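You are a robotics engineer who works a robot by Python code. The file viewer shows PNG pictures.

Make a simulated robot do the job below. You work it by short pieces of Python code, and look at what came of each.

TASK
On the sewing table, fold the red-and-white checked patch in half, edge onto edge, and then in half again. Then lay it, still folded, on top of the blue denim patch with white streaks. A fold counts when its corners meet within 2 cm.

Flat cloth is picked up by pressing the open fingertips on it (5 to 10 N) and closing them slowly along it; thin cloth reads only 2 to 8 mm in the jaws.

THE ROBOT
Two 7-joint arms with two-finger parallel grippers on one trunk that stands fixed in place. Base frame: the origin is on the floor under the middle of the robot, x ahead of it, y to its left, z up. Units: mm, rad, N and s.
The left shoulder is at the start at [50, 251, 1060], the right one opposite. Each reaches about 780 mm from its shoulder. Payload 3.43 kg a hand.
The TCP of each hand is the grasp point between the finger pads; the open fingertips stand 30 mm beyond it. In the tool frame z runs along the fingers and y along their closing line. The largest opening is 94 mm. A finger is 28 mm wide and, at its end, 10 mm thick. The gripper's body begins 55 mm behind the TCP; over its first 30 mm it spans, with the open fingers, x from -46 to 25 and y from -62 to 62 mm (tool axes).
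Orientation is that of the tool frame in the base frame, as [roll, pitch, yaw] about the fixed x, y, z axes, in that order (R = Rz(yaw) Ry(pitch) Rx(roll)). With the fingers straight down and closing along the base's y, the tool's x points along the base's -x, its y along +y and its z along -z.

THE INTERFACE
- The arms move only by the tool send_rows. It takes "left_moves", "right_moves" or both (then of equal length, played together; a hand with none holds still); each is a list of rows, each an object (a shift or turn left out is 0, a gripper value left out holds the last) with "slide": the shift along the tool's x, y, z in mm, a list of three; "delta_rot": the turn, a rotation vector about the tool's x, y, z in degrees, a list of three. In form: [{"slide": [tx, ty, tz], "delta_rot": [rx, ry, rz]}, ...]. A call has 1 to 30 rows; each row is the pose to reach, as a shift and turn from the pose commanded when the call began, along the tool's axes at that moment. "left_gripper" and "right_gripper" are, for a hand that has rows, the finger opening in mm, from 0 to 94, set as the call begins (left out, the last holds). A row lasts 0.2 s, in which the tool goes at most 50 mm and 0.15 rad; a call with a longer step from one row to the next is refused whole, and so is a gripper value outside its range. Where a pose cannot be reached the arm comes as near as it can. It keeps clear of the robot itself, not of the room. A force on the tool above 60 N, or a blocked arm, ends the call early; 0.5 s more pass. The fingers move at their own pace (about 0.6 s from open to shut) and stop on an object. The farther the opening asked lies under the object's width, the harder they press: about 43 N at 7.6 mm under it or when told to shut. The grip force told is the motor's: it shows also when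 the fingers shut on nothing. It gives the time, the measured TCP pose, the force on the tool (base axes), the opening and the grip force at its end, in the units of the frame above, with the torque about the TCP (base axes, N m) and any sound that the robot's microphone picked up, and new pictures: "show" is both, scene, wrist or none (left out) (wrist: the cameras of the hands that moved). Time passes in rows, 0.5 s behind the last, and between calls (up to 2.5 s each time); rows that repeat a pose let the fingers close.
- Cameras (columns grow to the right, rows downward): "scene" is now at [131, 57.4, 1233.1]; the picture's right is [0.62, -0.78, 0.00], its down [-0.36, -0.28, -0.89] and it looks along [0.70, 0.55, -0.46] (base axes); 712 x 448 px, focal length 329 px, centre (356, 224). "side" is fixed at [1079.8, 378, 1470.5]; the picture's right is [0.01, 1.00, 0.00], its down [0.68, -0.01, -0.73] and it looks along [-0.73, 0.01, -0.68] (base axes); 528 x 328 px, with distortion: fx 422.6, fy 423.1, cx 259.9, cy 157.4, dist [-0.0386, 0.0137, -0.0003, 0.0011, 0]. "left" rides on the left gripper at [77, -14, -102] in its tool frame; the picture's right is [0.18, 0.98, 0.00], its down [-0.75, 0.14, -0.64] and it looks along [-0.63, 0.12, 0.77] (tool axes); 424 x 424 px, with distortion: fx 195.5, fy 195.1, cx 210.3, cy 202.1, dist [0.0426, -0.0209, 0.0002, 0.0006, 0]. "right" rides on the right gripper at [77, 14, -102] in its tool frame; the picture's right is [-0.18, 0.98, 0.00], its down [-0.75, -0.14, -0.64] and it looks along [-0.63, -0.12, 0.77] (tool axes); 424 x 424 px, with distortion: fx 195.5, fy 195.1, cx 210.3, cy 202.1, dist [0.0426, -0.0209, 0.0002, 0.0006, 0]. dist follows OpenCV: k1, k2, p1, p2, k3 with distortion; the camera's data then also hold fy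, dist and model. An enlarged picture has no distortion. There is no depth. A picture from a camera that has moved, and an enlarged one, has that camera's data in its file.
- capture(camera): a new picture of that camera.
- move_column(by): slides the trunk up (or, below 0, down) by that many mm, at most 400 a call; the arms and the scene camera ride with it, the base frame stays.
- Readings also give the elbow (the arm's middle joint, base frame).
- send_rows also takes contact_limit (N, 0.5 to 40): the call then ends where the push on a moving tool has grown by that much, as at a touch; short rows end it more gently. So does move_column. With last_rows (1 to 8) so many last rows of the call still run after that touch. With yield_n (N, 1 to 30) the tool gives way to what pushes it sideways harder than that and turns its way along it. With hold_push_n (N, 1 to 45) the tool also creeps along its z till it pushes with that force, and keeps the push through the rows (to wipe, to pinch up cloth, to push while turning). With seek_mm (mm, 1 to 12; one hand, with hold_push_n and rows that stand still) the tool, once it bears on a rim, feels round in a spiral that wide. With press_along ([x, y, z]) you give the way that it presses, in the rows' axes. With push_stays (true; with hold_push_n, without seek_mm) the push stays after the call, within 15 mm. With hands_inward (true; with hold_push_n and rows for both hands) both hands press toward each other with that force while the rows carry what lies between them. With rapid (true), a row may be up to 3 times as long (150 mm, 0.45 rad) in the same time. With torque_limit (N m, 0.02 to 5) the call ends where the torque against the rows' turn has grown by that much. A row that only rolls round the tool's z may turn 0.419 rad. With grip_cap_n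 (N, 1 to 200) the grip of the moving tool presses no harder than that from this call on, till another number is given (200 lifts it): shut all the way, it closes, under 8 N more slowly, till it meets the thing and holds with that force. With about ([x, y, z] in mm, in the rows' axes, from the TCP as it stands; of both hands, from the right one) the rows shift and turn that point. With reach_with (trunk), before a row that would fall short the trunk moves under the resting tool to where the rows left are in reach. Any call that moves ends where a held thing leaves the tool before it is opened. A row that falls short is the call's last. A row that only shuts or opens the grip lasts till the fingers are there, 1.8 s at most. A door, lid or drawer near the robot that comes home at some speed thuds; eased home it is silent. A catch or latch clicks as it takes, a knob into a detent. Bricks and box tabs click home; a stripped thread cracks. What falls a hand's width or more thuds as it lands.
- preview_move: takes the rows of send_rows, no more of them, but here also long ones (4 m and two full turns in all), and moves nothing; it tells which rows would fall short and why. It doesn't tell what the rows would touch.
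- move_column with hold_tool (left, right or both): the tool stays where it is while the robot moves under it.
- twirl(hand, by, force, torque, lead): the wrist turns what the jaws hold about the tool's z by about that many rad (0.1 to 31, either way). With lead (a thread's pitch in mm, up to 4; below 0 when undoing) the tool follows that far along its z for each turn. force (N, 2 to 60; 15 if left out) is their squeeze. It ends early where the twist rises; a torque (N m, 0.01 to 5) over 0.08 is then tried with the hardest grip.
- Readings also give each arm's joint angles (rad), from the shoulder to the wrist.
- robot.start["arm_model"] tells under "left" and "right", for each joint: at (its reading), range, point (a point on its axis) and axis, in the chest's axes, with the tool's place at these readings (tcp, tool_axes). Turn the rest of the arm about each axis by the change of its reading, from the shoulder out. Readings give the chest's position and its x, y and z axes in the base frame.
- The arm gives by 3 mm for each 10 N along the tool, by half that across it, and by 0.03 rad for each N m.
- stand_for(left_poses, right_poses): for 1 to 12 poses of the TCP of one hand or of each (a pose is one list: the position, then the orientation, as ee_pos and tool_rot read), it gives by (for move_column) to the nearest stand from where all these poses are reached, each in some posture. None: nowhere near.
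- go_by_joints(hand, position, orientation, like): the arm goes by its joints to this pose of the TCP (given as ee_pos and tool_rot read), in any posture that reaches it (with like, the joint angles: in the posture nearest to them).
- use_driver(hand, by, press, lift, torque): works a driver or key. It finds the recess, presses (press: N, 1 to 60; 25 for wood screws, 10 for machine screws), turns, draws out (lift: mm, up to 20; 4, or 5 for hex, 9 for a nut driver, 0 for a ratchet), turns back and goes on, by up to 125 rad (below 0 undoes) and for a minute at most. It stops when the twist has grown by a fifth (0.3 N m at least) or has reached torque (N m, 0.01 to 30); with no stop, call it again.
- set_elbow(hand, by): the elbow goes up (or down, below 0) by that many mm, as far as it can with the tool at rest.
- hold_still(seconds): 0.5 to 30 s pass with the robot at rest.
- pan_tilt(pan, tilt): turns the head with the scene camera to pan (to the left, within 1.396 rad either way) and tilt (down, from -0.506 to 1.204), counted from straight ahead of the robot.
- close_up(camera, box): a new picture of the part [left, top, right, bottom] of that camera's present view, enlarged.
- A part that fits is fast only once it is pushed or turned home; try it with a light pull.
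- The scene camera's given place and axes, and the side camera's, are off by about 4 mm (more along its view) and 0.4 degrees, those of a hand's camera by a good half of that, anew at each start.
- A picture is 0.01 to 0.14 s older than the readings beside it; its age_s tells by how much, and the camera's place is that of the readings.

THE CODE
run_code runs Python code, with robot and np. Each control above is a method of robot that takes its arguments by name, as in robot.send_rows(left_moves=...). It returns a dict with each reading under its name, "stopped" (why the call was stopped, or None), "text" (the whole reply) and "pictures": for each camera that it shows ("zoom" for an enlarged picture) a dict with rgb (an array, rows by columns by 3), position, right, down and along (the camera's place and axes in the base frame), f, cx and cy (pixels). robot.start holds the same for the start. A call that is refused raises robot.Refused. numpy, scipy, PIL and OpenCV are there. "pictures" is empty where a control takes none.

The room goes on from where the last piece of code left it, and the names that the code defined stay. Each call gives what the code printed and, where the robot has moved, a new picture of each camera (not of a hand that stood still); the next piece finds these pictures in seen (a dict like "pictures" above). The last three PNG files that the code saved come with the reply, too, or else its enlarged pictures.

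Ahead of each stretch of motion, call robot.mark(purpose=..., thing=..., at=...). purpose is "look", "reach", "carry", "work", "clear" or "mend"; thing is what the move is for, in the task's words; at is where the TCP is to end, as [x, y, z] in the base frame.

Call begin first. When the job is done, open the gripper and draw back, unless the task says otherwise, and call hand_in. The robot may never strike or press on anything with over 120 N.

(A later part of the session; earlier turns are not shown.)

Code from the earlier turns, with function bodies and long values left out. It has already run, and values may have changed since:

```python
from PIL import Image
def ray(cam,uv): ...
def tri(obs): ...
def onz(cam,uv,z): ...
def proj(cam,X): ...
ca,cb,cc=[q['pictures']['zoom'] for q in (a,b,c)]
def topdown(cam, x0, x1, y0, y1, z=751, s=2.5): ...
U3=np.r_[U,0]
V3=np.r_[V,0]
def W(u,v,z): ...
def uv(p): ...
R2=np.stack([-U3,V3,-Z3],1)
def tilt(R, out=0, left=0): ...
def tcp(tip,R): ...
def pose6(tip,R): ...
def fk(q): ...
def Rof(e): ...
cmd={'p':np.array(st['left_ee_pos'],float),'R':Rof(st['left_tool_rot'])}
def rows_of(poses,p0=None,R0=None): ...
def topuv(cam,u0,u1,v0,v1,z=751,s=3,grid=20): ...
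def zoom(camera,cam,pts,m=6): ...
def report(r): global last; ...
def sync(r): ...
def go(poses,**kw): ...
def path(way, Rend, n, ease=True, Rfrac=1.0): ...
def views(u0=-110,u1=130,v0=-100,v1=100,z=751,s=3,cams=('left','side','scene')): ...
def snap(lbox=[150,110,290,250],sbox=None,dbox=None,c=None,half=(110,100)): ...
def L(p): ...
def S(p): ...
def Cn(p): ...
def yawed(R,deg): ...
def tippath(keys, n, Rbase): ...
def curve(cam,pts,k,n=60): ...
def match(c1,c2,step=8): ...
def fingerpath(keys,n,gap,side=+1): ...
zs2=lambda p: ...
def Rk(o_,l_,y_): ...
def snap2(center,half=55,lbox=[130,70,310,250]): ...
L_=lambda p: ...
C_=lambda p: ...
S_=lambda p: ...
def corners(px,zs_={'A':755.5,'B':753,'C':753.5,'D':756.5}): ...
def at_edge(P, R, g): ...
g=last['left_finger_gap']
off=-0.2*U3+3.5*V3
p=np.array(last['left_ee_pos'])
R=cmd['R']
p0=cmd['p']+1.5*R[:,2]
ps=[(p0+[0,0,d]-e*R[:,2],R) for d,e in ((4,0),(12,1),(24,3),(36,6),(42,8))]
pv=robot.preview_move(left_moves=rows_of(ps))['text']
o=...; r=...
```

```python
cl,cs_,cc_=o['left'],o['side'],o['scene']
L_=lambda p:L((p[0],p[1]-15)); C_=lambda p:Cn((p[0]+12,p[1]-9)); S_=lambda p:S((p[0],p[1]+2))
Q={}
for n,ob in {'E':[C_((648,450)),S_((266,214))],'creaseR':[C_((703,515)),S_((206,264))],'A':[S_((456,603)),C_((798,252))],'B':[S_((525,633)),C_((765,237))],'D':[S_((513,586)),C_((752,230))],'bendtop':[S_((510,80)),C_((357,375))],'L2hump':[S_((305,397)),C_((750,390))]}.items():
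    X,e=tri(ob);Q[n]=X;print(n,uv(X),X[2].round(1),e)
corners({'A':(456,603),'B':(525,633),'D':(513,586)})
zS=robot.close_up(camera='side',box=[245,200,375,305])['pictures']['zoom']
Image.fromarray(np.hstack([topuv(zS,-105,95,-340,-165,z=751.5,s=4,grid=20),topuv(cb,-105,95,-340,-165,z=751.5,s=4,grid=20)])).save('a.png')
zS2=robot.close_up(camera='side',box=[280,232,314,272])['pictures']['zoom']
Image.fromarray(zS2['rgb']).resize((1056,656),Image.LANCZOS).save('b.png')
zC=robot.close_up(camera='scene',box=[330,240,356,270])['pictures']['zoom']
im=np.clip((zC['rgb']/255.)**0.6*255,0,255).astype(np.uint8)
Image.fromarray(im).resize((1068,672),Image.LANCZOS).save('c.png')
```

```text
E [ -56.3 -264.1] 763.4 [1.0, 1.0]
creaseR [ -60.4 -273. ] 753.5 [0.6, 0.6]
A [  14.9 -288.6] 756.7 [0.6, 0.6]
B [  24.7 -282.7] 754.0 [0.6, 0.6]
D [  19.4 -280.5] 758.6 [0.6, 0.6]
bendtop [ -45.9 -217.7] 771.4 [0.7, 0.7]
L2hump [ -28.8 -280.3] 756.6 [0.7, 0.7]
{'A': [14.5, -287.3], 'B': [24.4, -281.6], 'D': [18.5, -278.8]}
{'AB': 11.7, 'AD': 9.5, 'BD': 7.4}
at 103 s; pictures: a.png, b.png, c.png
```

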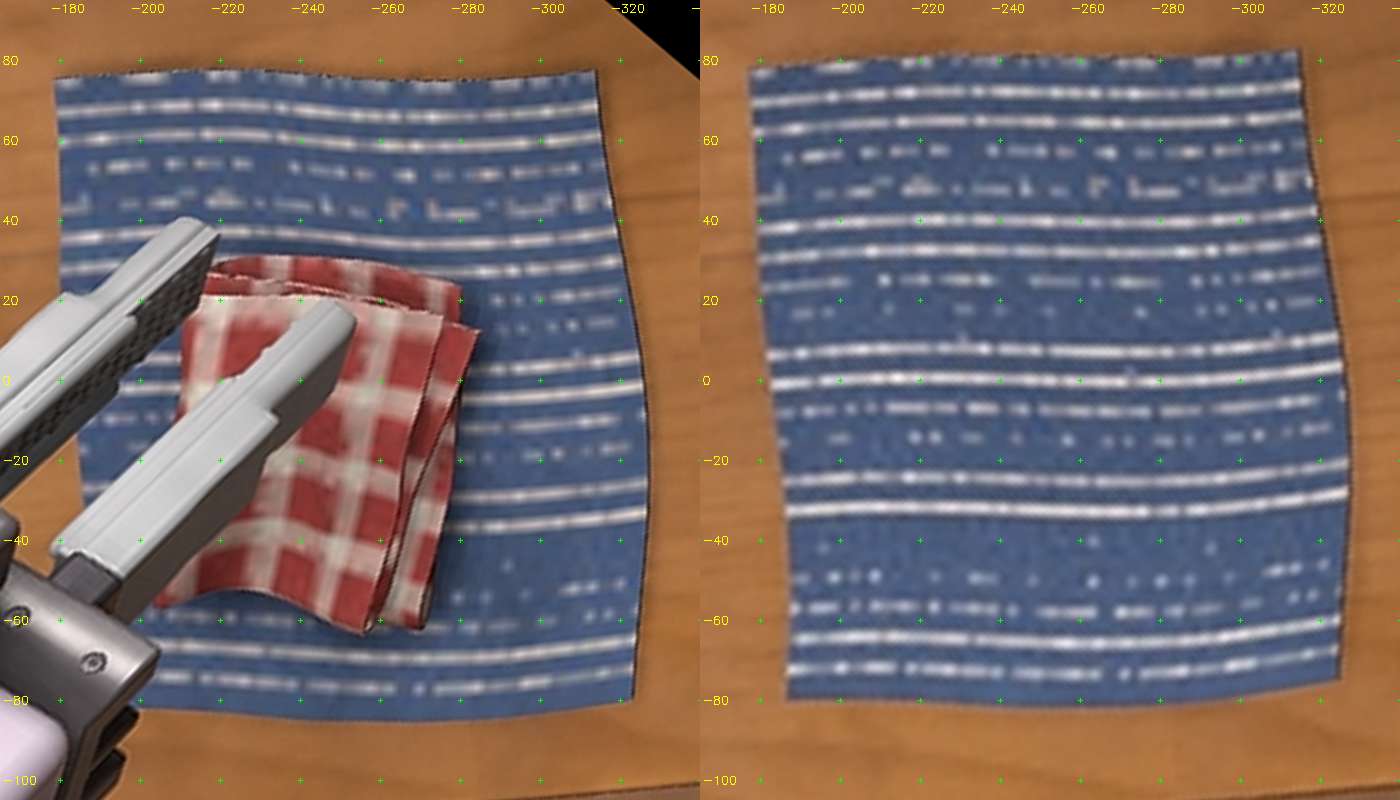

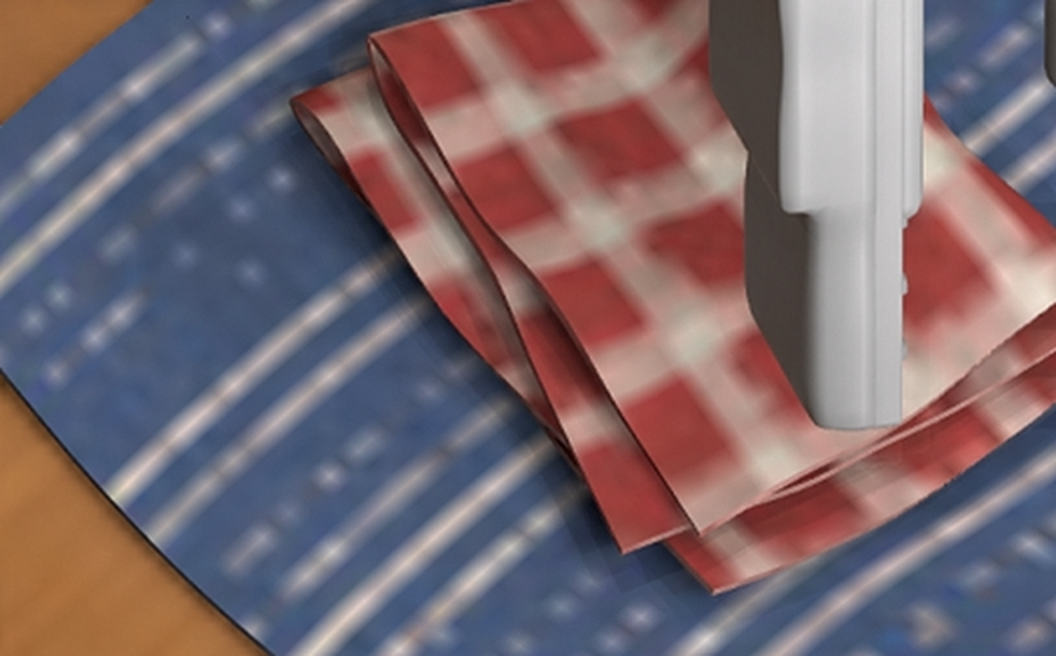

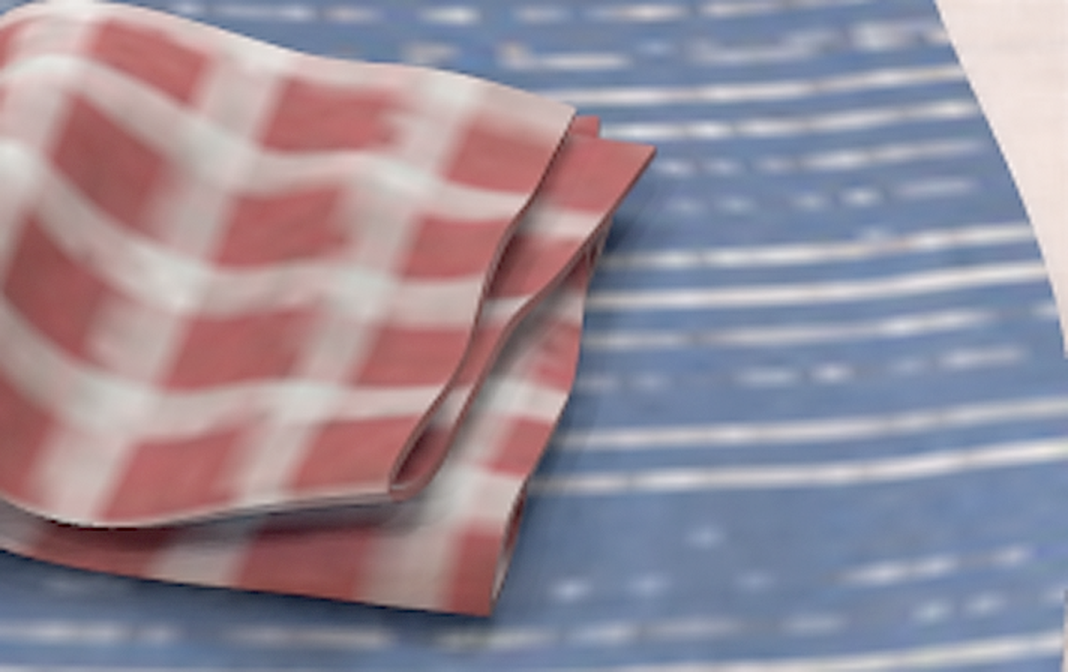

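```python
o=snap2(W(-15,-248,757),half=85)
print(cmd)
```

```text
{'p': array([611.5, 502.2, 833.6]), 'R': array([[-0.9, -0.2,  0.4],
       [-0.2,  1. ,  0. ],
       [-0.4, -0. , -0.9]])}
at 103 s; pictures: a.png, b.png, c.png
```

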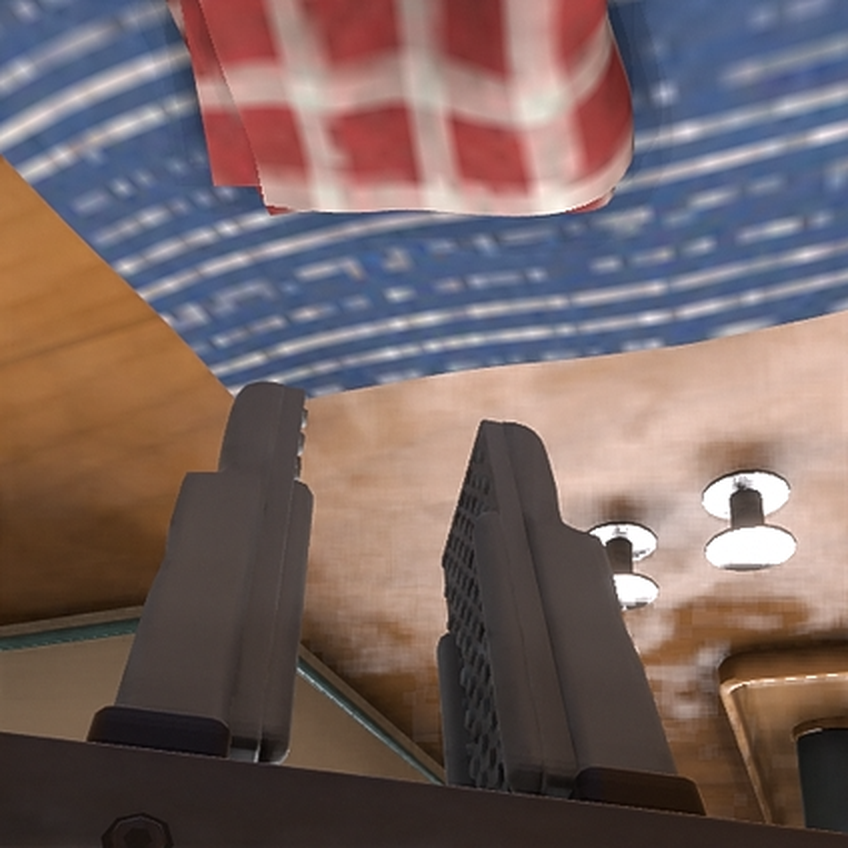

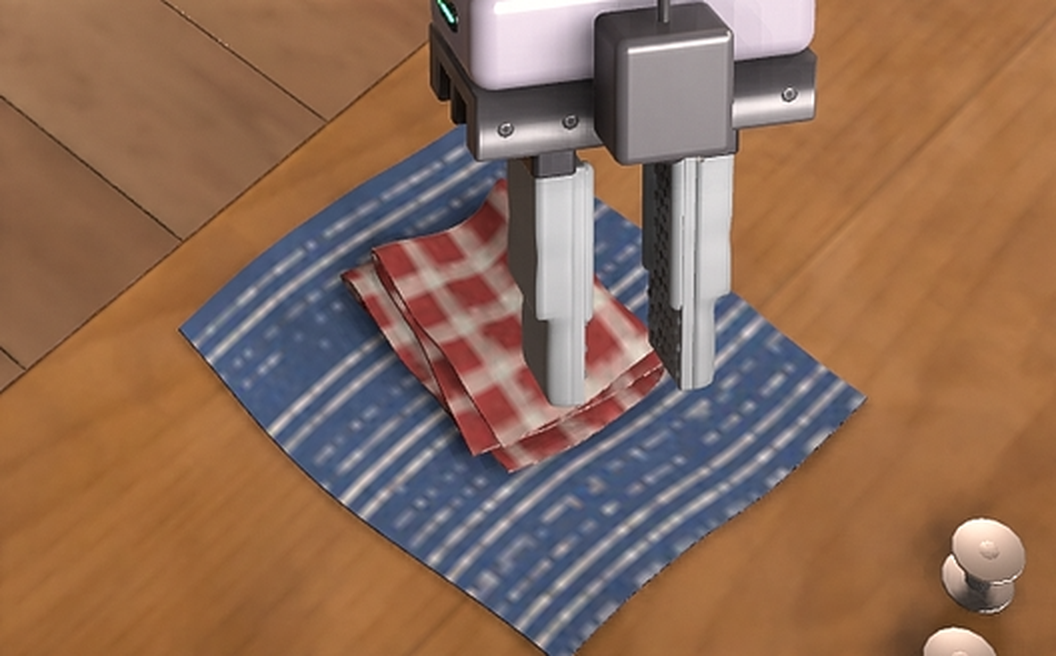

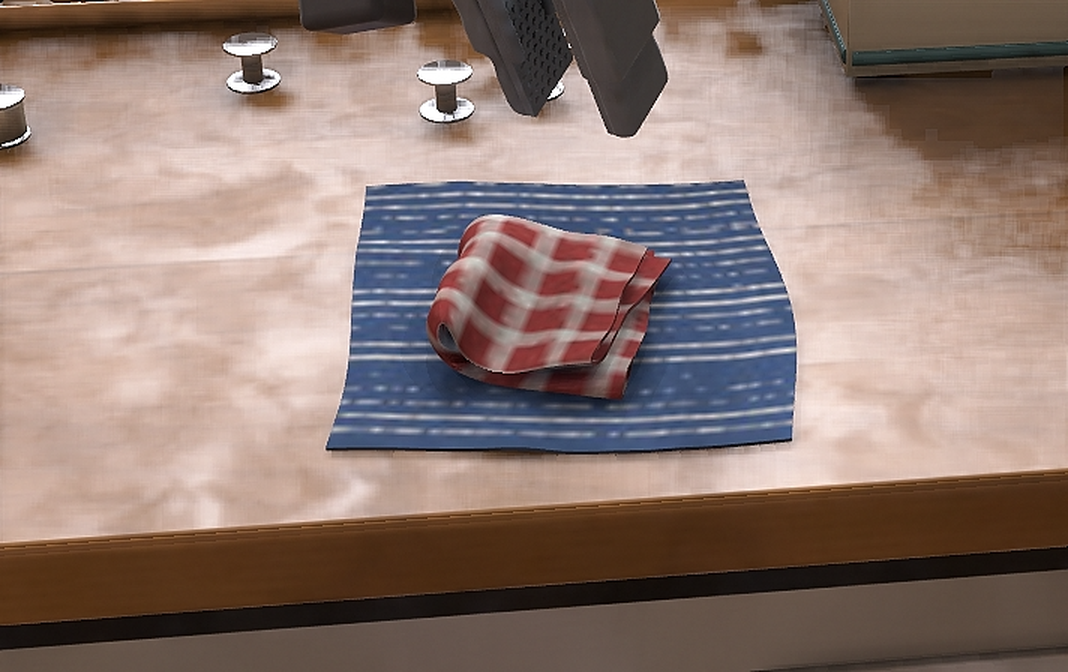

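```python
cl,cs_,cc_=o['left'],o['side'],o['scene']
o=snap2(W(-45,-275,758),half=35,lbox=[110,0,290,180])
```

```text
at 103 s; pictures: a.png, b.png, c.png
```

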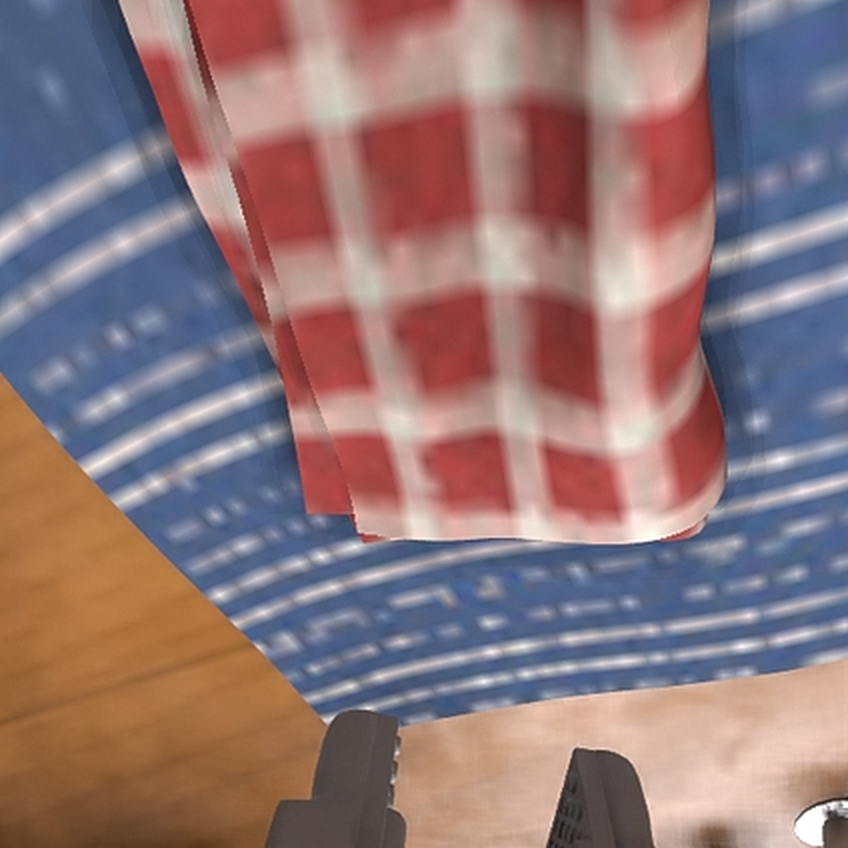

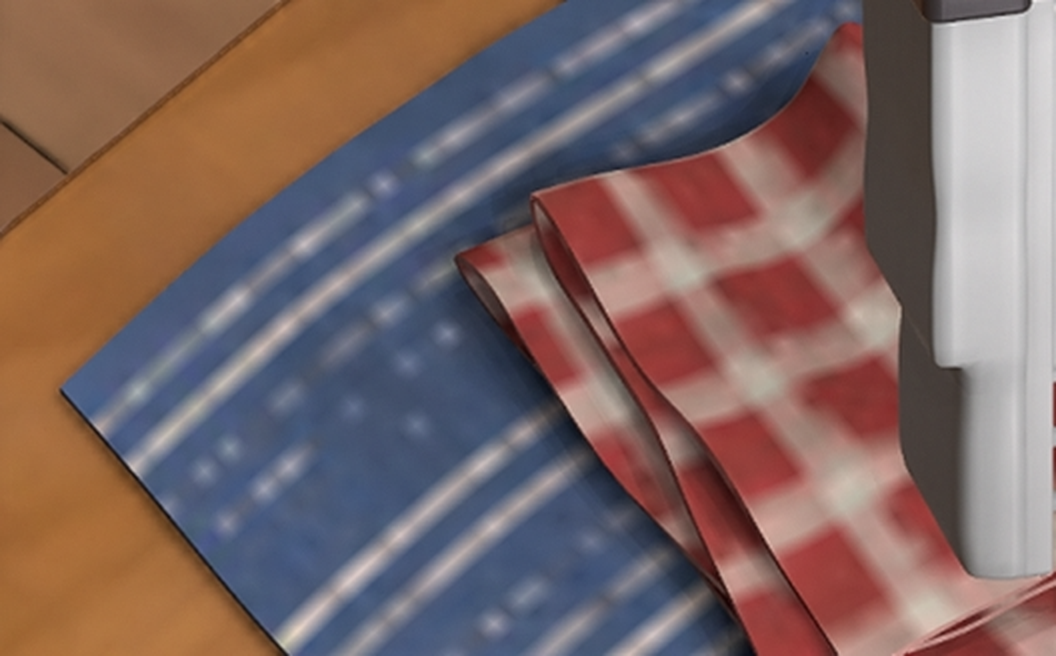

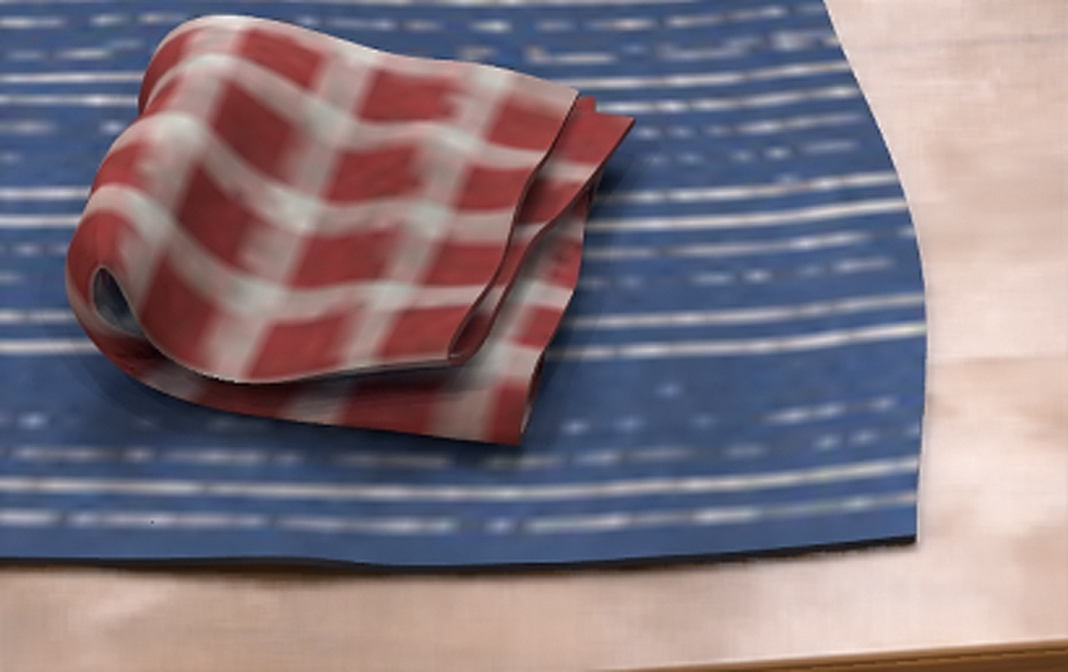

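```python
cl,cs_,cc_=o['left'],o['side'],o['scene']
E,e1=tri([S((535,197)),Cn((450,360))]);F,e2=tri([S((457,260)),Cn((521,441))])
print(uv(E).round(1),e1,uv(F).round(1),e2,np.linalg.norm(E-F))
sync(last)
tip0=cmd['p']+30*cmd['R'][:,2];print(uv(tip0))
k0=(*uv(tip0),24,-2.2,-30)
ps=tippath([k0,(20,-255,845,22,-2,-28),(-50,-240,890,18,-1,-24),(-130,-220,915,14,0,-20)],9,R2)
print(robot.preview_move(left_moves=rows_of(ps))['text'])
print(ps[-1][0])
```

```text
[ -57.3 -262.1] [0.5, 0.5] [ -61.7 -271.3] [0.5, 0.5] 14.235719700966234
[  40.4 -261.1]
Traceback (most recent call last):
  File "code70", line 7, in <module>
    ps=tippath([k0,(20,-255,845,22,-2,-28),(-50,-240,890,18,-1,-24),(-130,-220,915,14,0,-20)],9,R2)
  File "code12", line 6, in tippath
    k=np.array(keys,float);d=np.r_[0,np.cumsum(np.linalg.norm(np.diff(k[:,:3],axis=0),axis=1)+0.3*np.linalg.norm(np.diff(k[:,3:],axis=0),axis=1))]
ValueError: setting an array element with a sequence. The requested array has an inhomogeneous shape after 1 dimensions. The detected shape was (4,) + inhomogeneous part.
at 103 s; pictures: none, as the robot has not moved
```

```python
k0=(*uv(tip0),tip0[2],24,-2.2,-30)
ps=tippath([k0,(20,-255,845,22,-2,-28),(-50,-240,890,18,-1,-24),(-130,-220,915,14,0,-20)],9,R2)
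print(robot.preview_move(left_moves=rows_of(ps))['text'])
print(ps[-1][0]);print([ (uv(p+30*R[:,2]).round(0).tolist(),round((p+30*R[:,2])[2])) for p,R in ps])
```

```text
every row is in reach
[458.8 422.6 944.1]
[([31.0, -258.0], 827), ([19.0, -255.0], 847), ([2.0, -251.0], 863), ([-18.0, -247.0], 876), ([-40.0, -242.0], 886), ([-63.0, -237.0], 895), ([-86.0, -232.0], 902), ([-108.0, -226.0], 909), ([-130.0, -220.0], 915)]
at 103 s; pictures: scene, side
```

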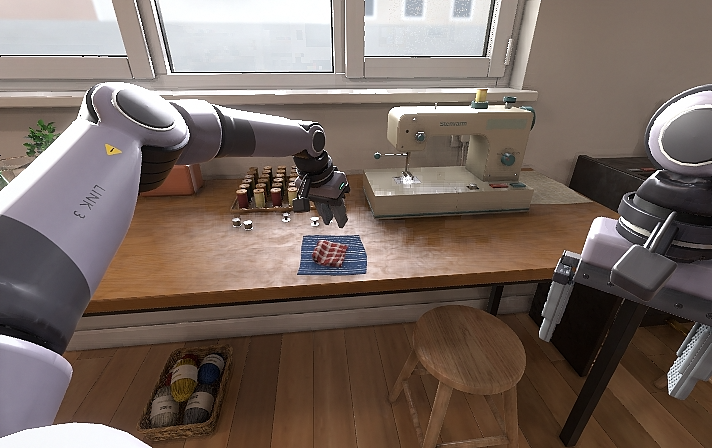

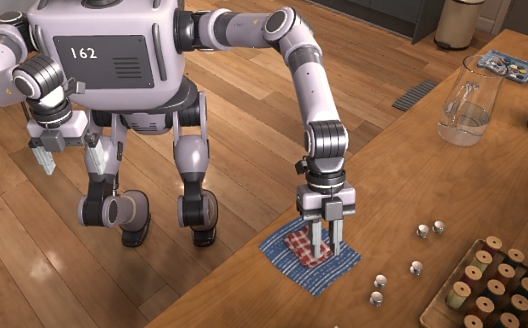

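```python
robot.mark(purpose='clear',thing='folded red-and-white checked patch',at=[float(x) for x in ps[-1][0]])
last=go(ps,left_gripper=94)
o=snap2(W(-10,-250,757),half=85)
```

```text
stopped None | tip uv [-130.1 -219.4] z 914.0 | F [0.9, 0.1, -0.5] T [-0.01, -0.04, 0.01] | gap 93.7 grip 0.0 | q [-0.316, 2.334, 0.279, 1.635, 2.145, -1.218, 0.621] elbow [130.2, 465.3, 1159.8] chest [-0.1, 0.6, 964.8]
at 105 s; pictures: scene, left, side, a.png, b.png, c.png
```

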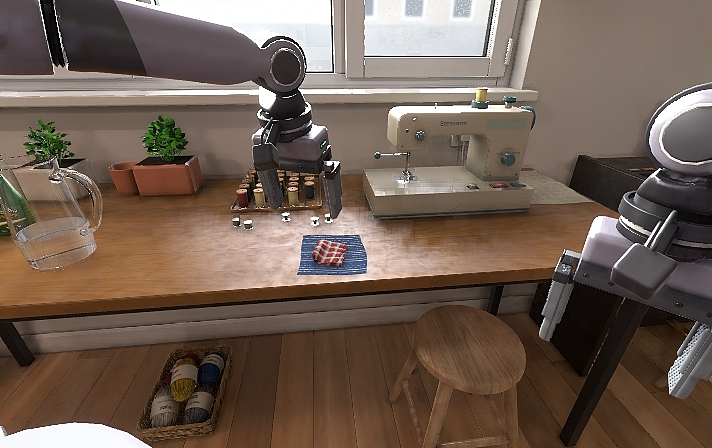

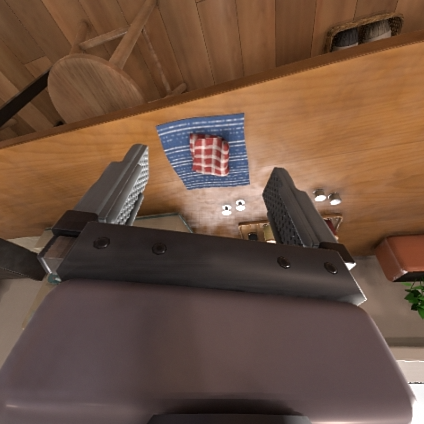

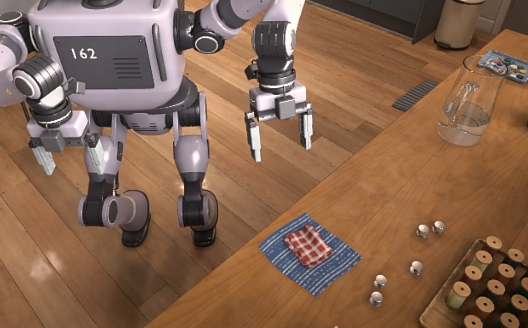

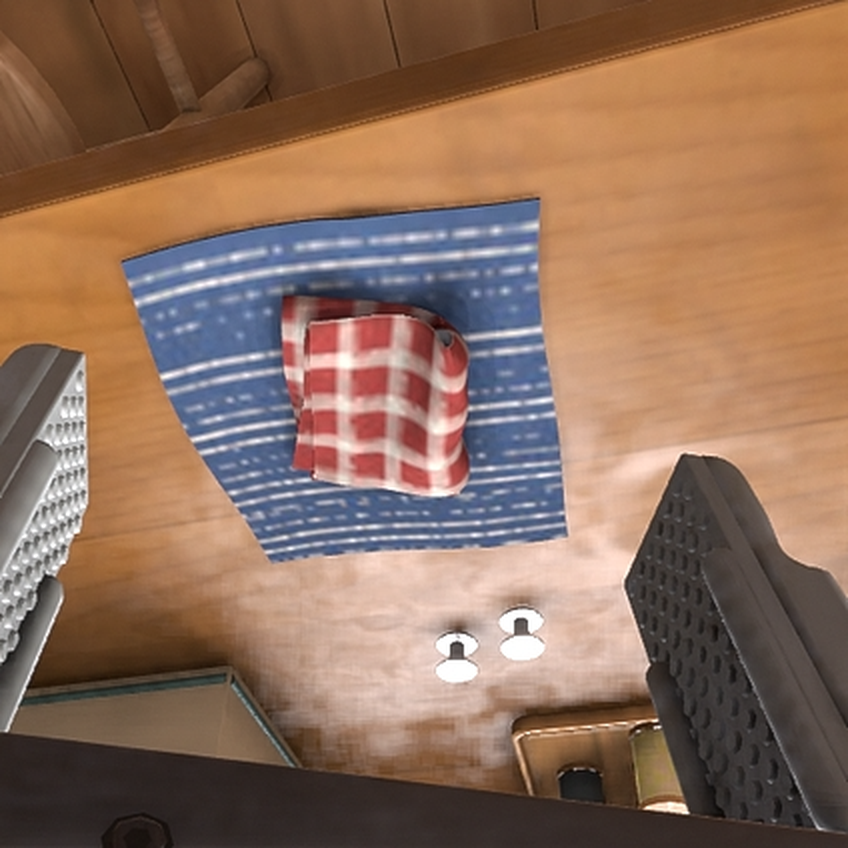

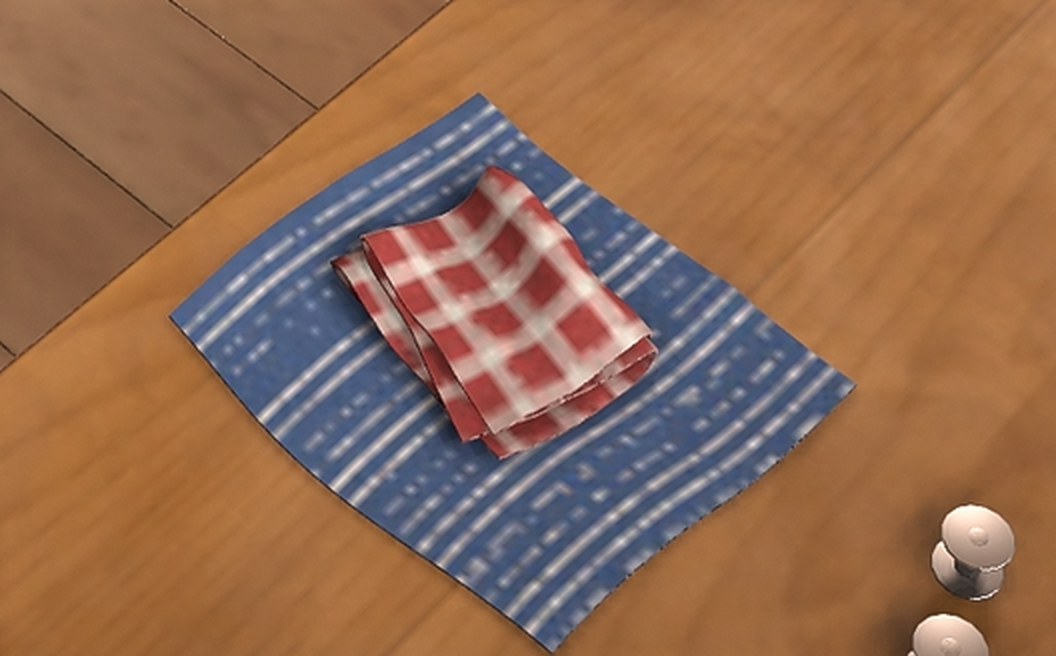

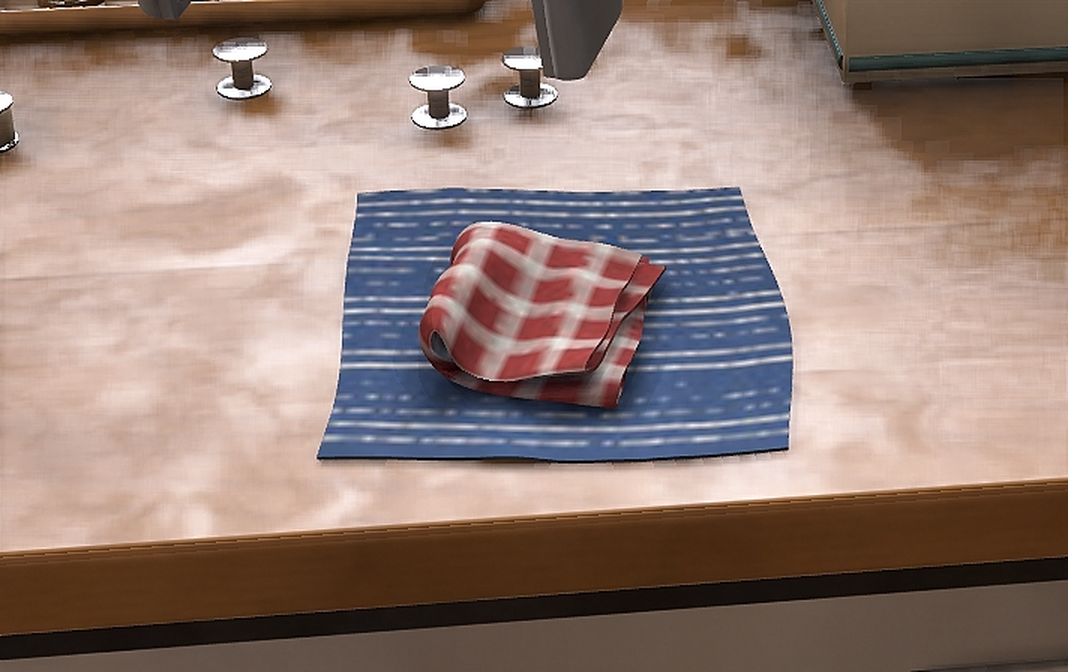

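```python
corners({'A':(464,441),'B':(501,459),'D':(493,432)},{'A':756,'B':753,'D':758})
```

```text
{'A': [14.7, -287.0], 'B': [25.0, -281.4], 'D': [18.9, -279.2]}
{'AB': 12.1, 'AD': 9.1, 'BD': 8.2}
at 105 s; pictures: none, as the robot has not moved
```

Request:
hand_in()

```text
Handed in.
```

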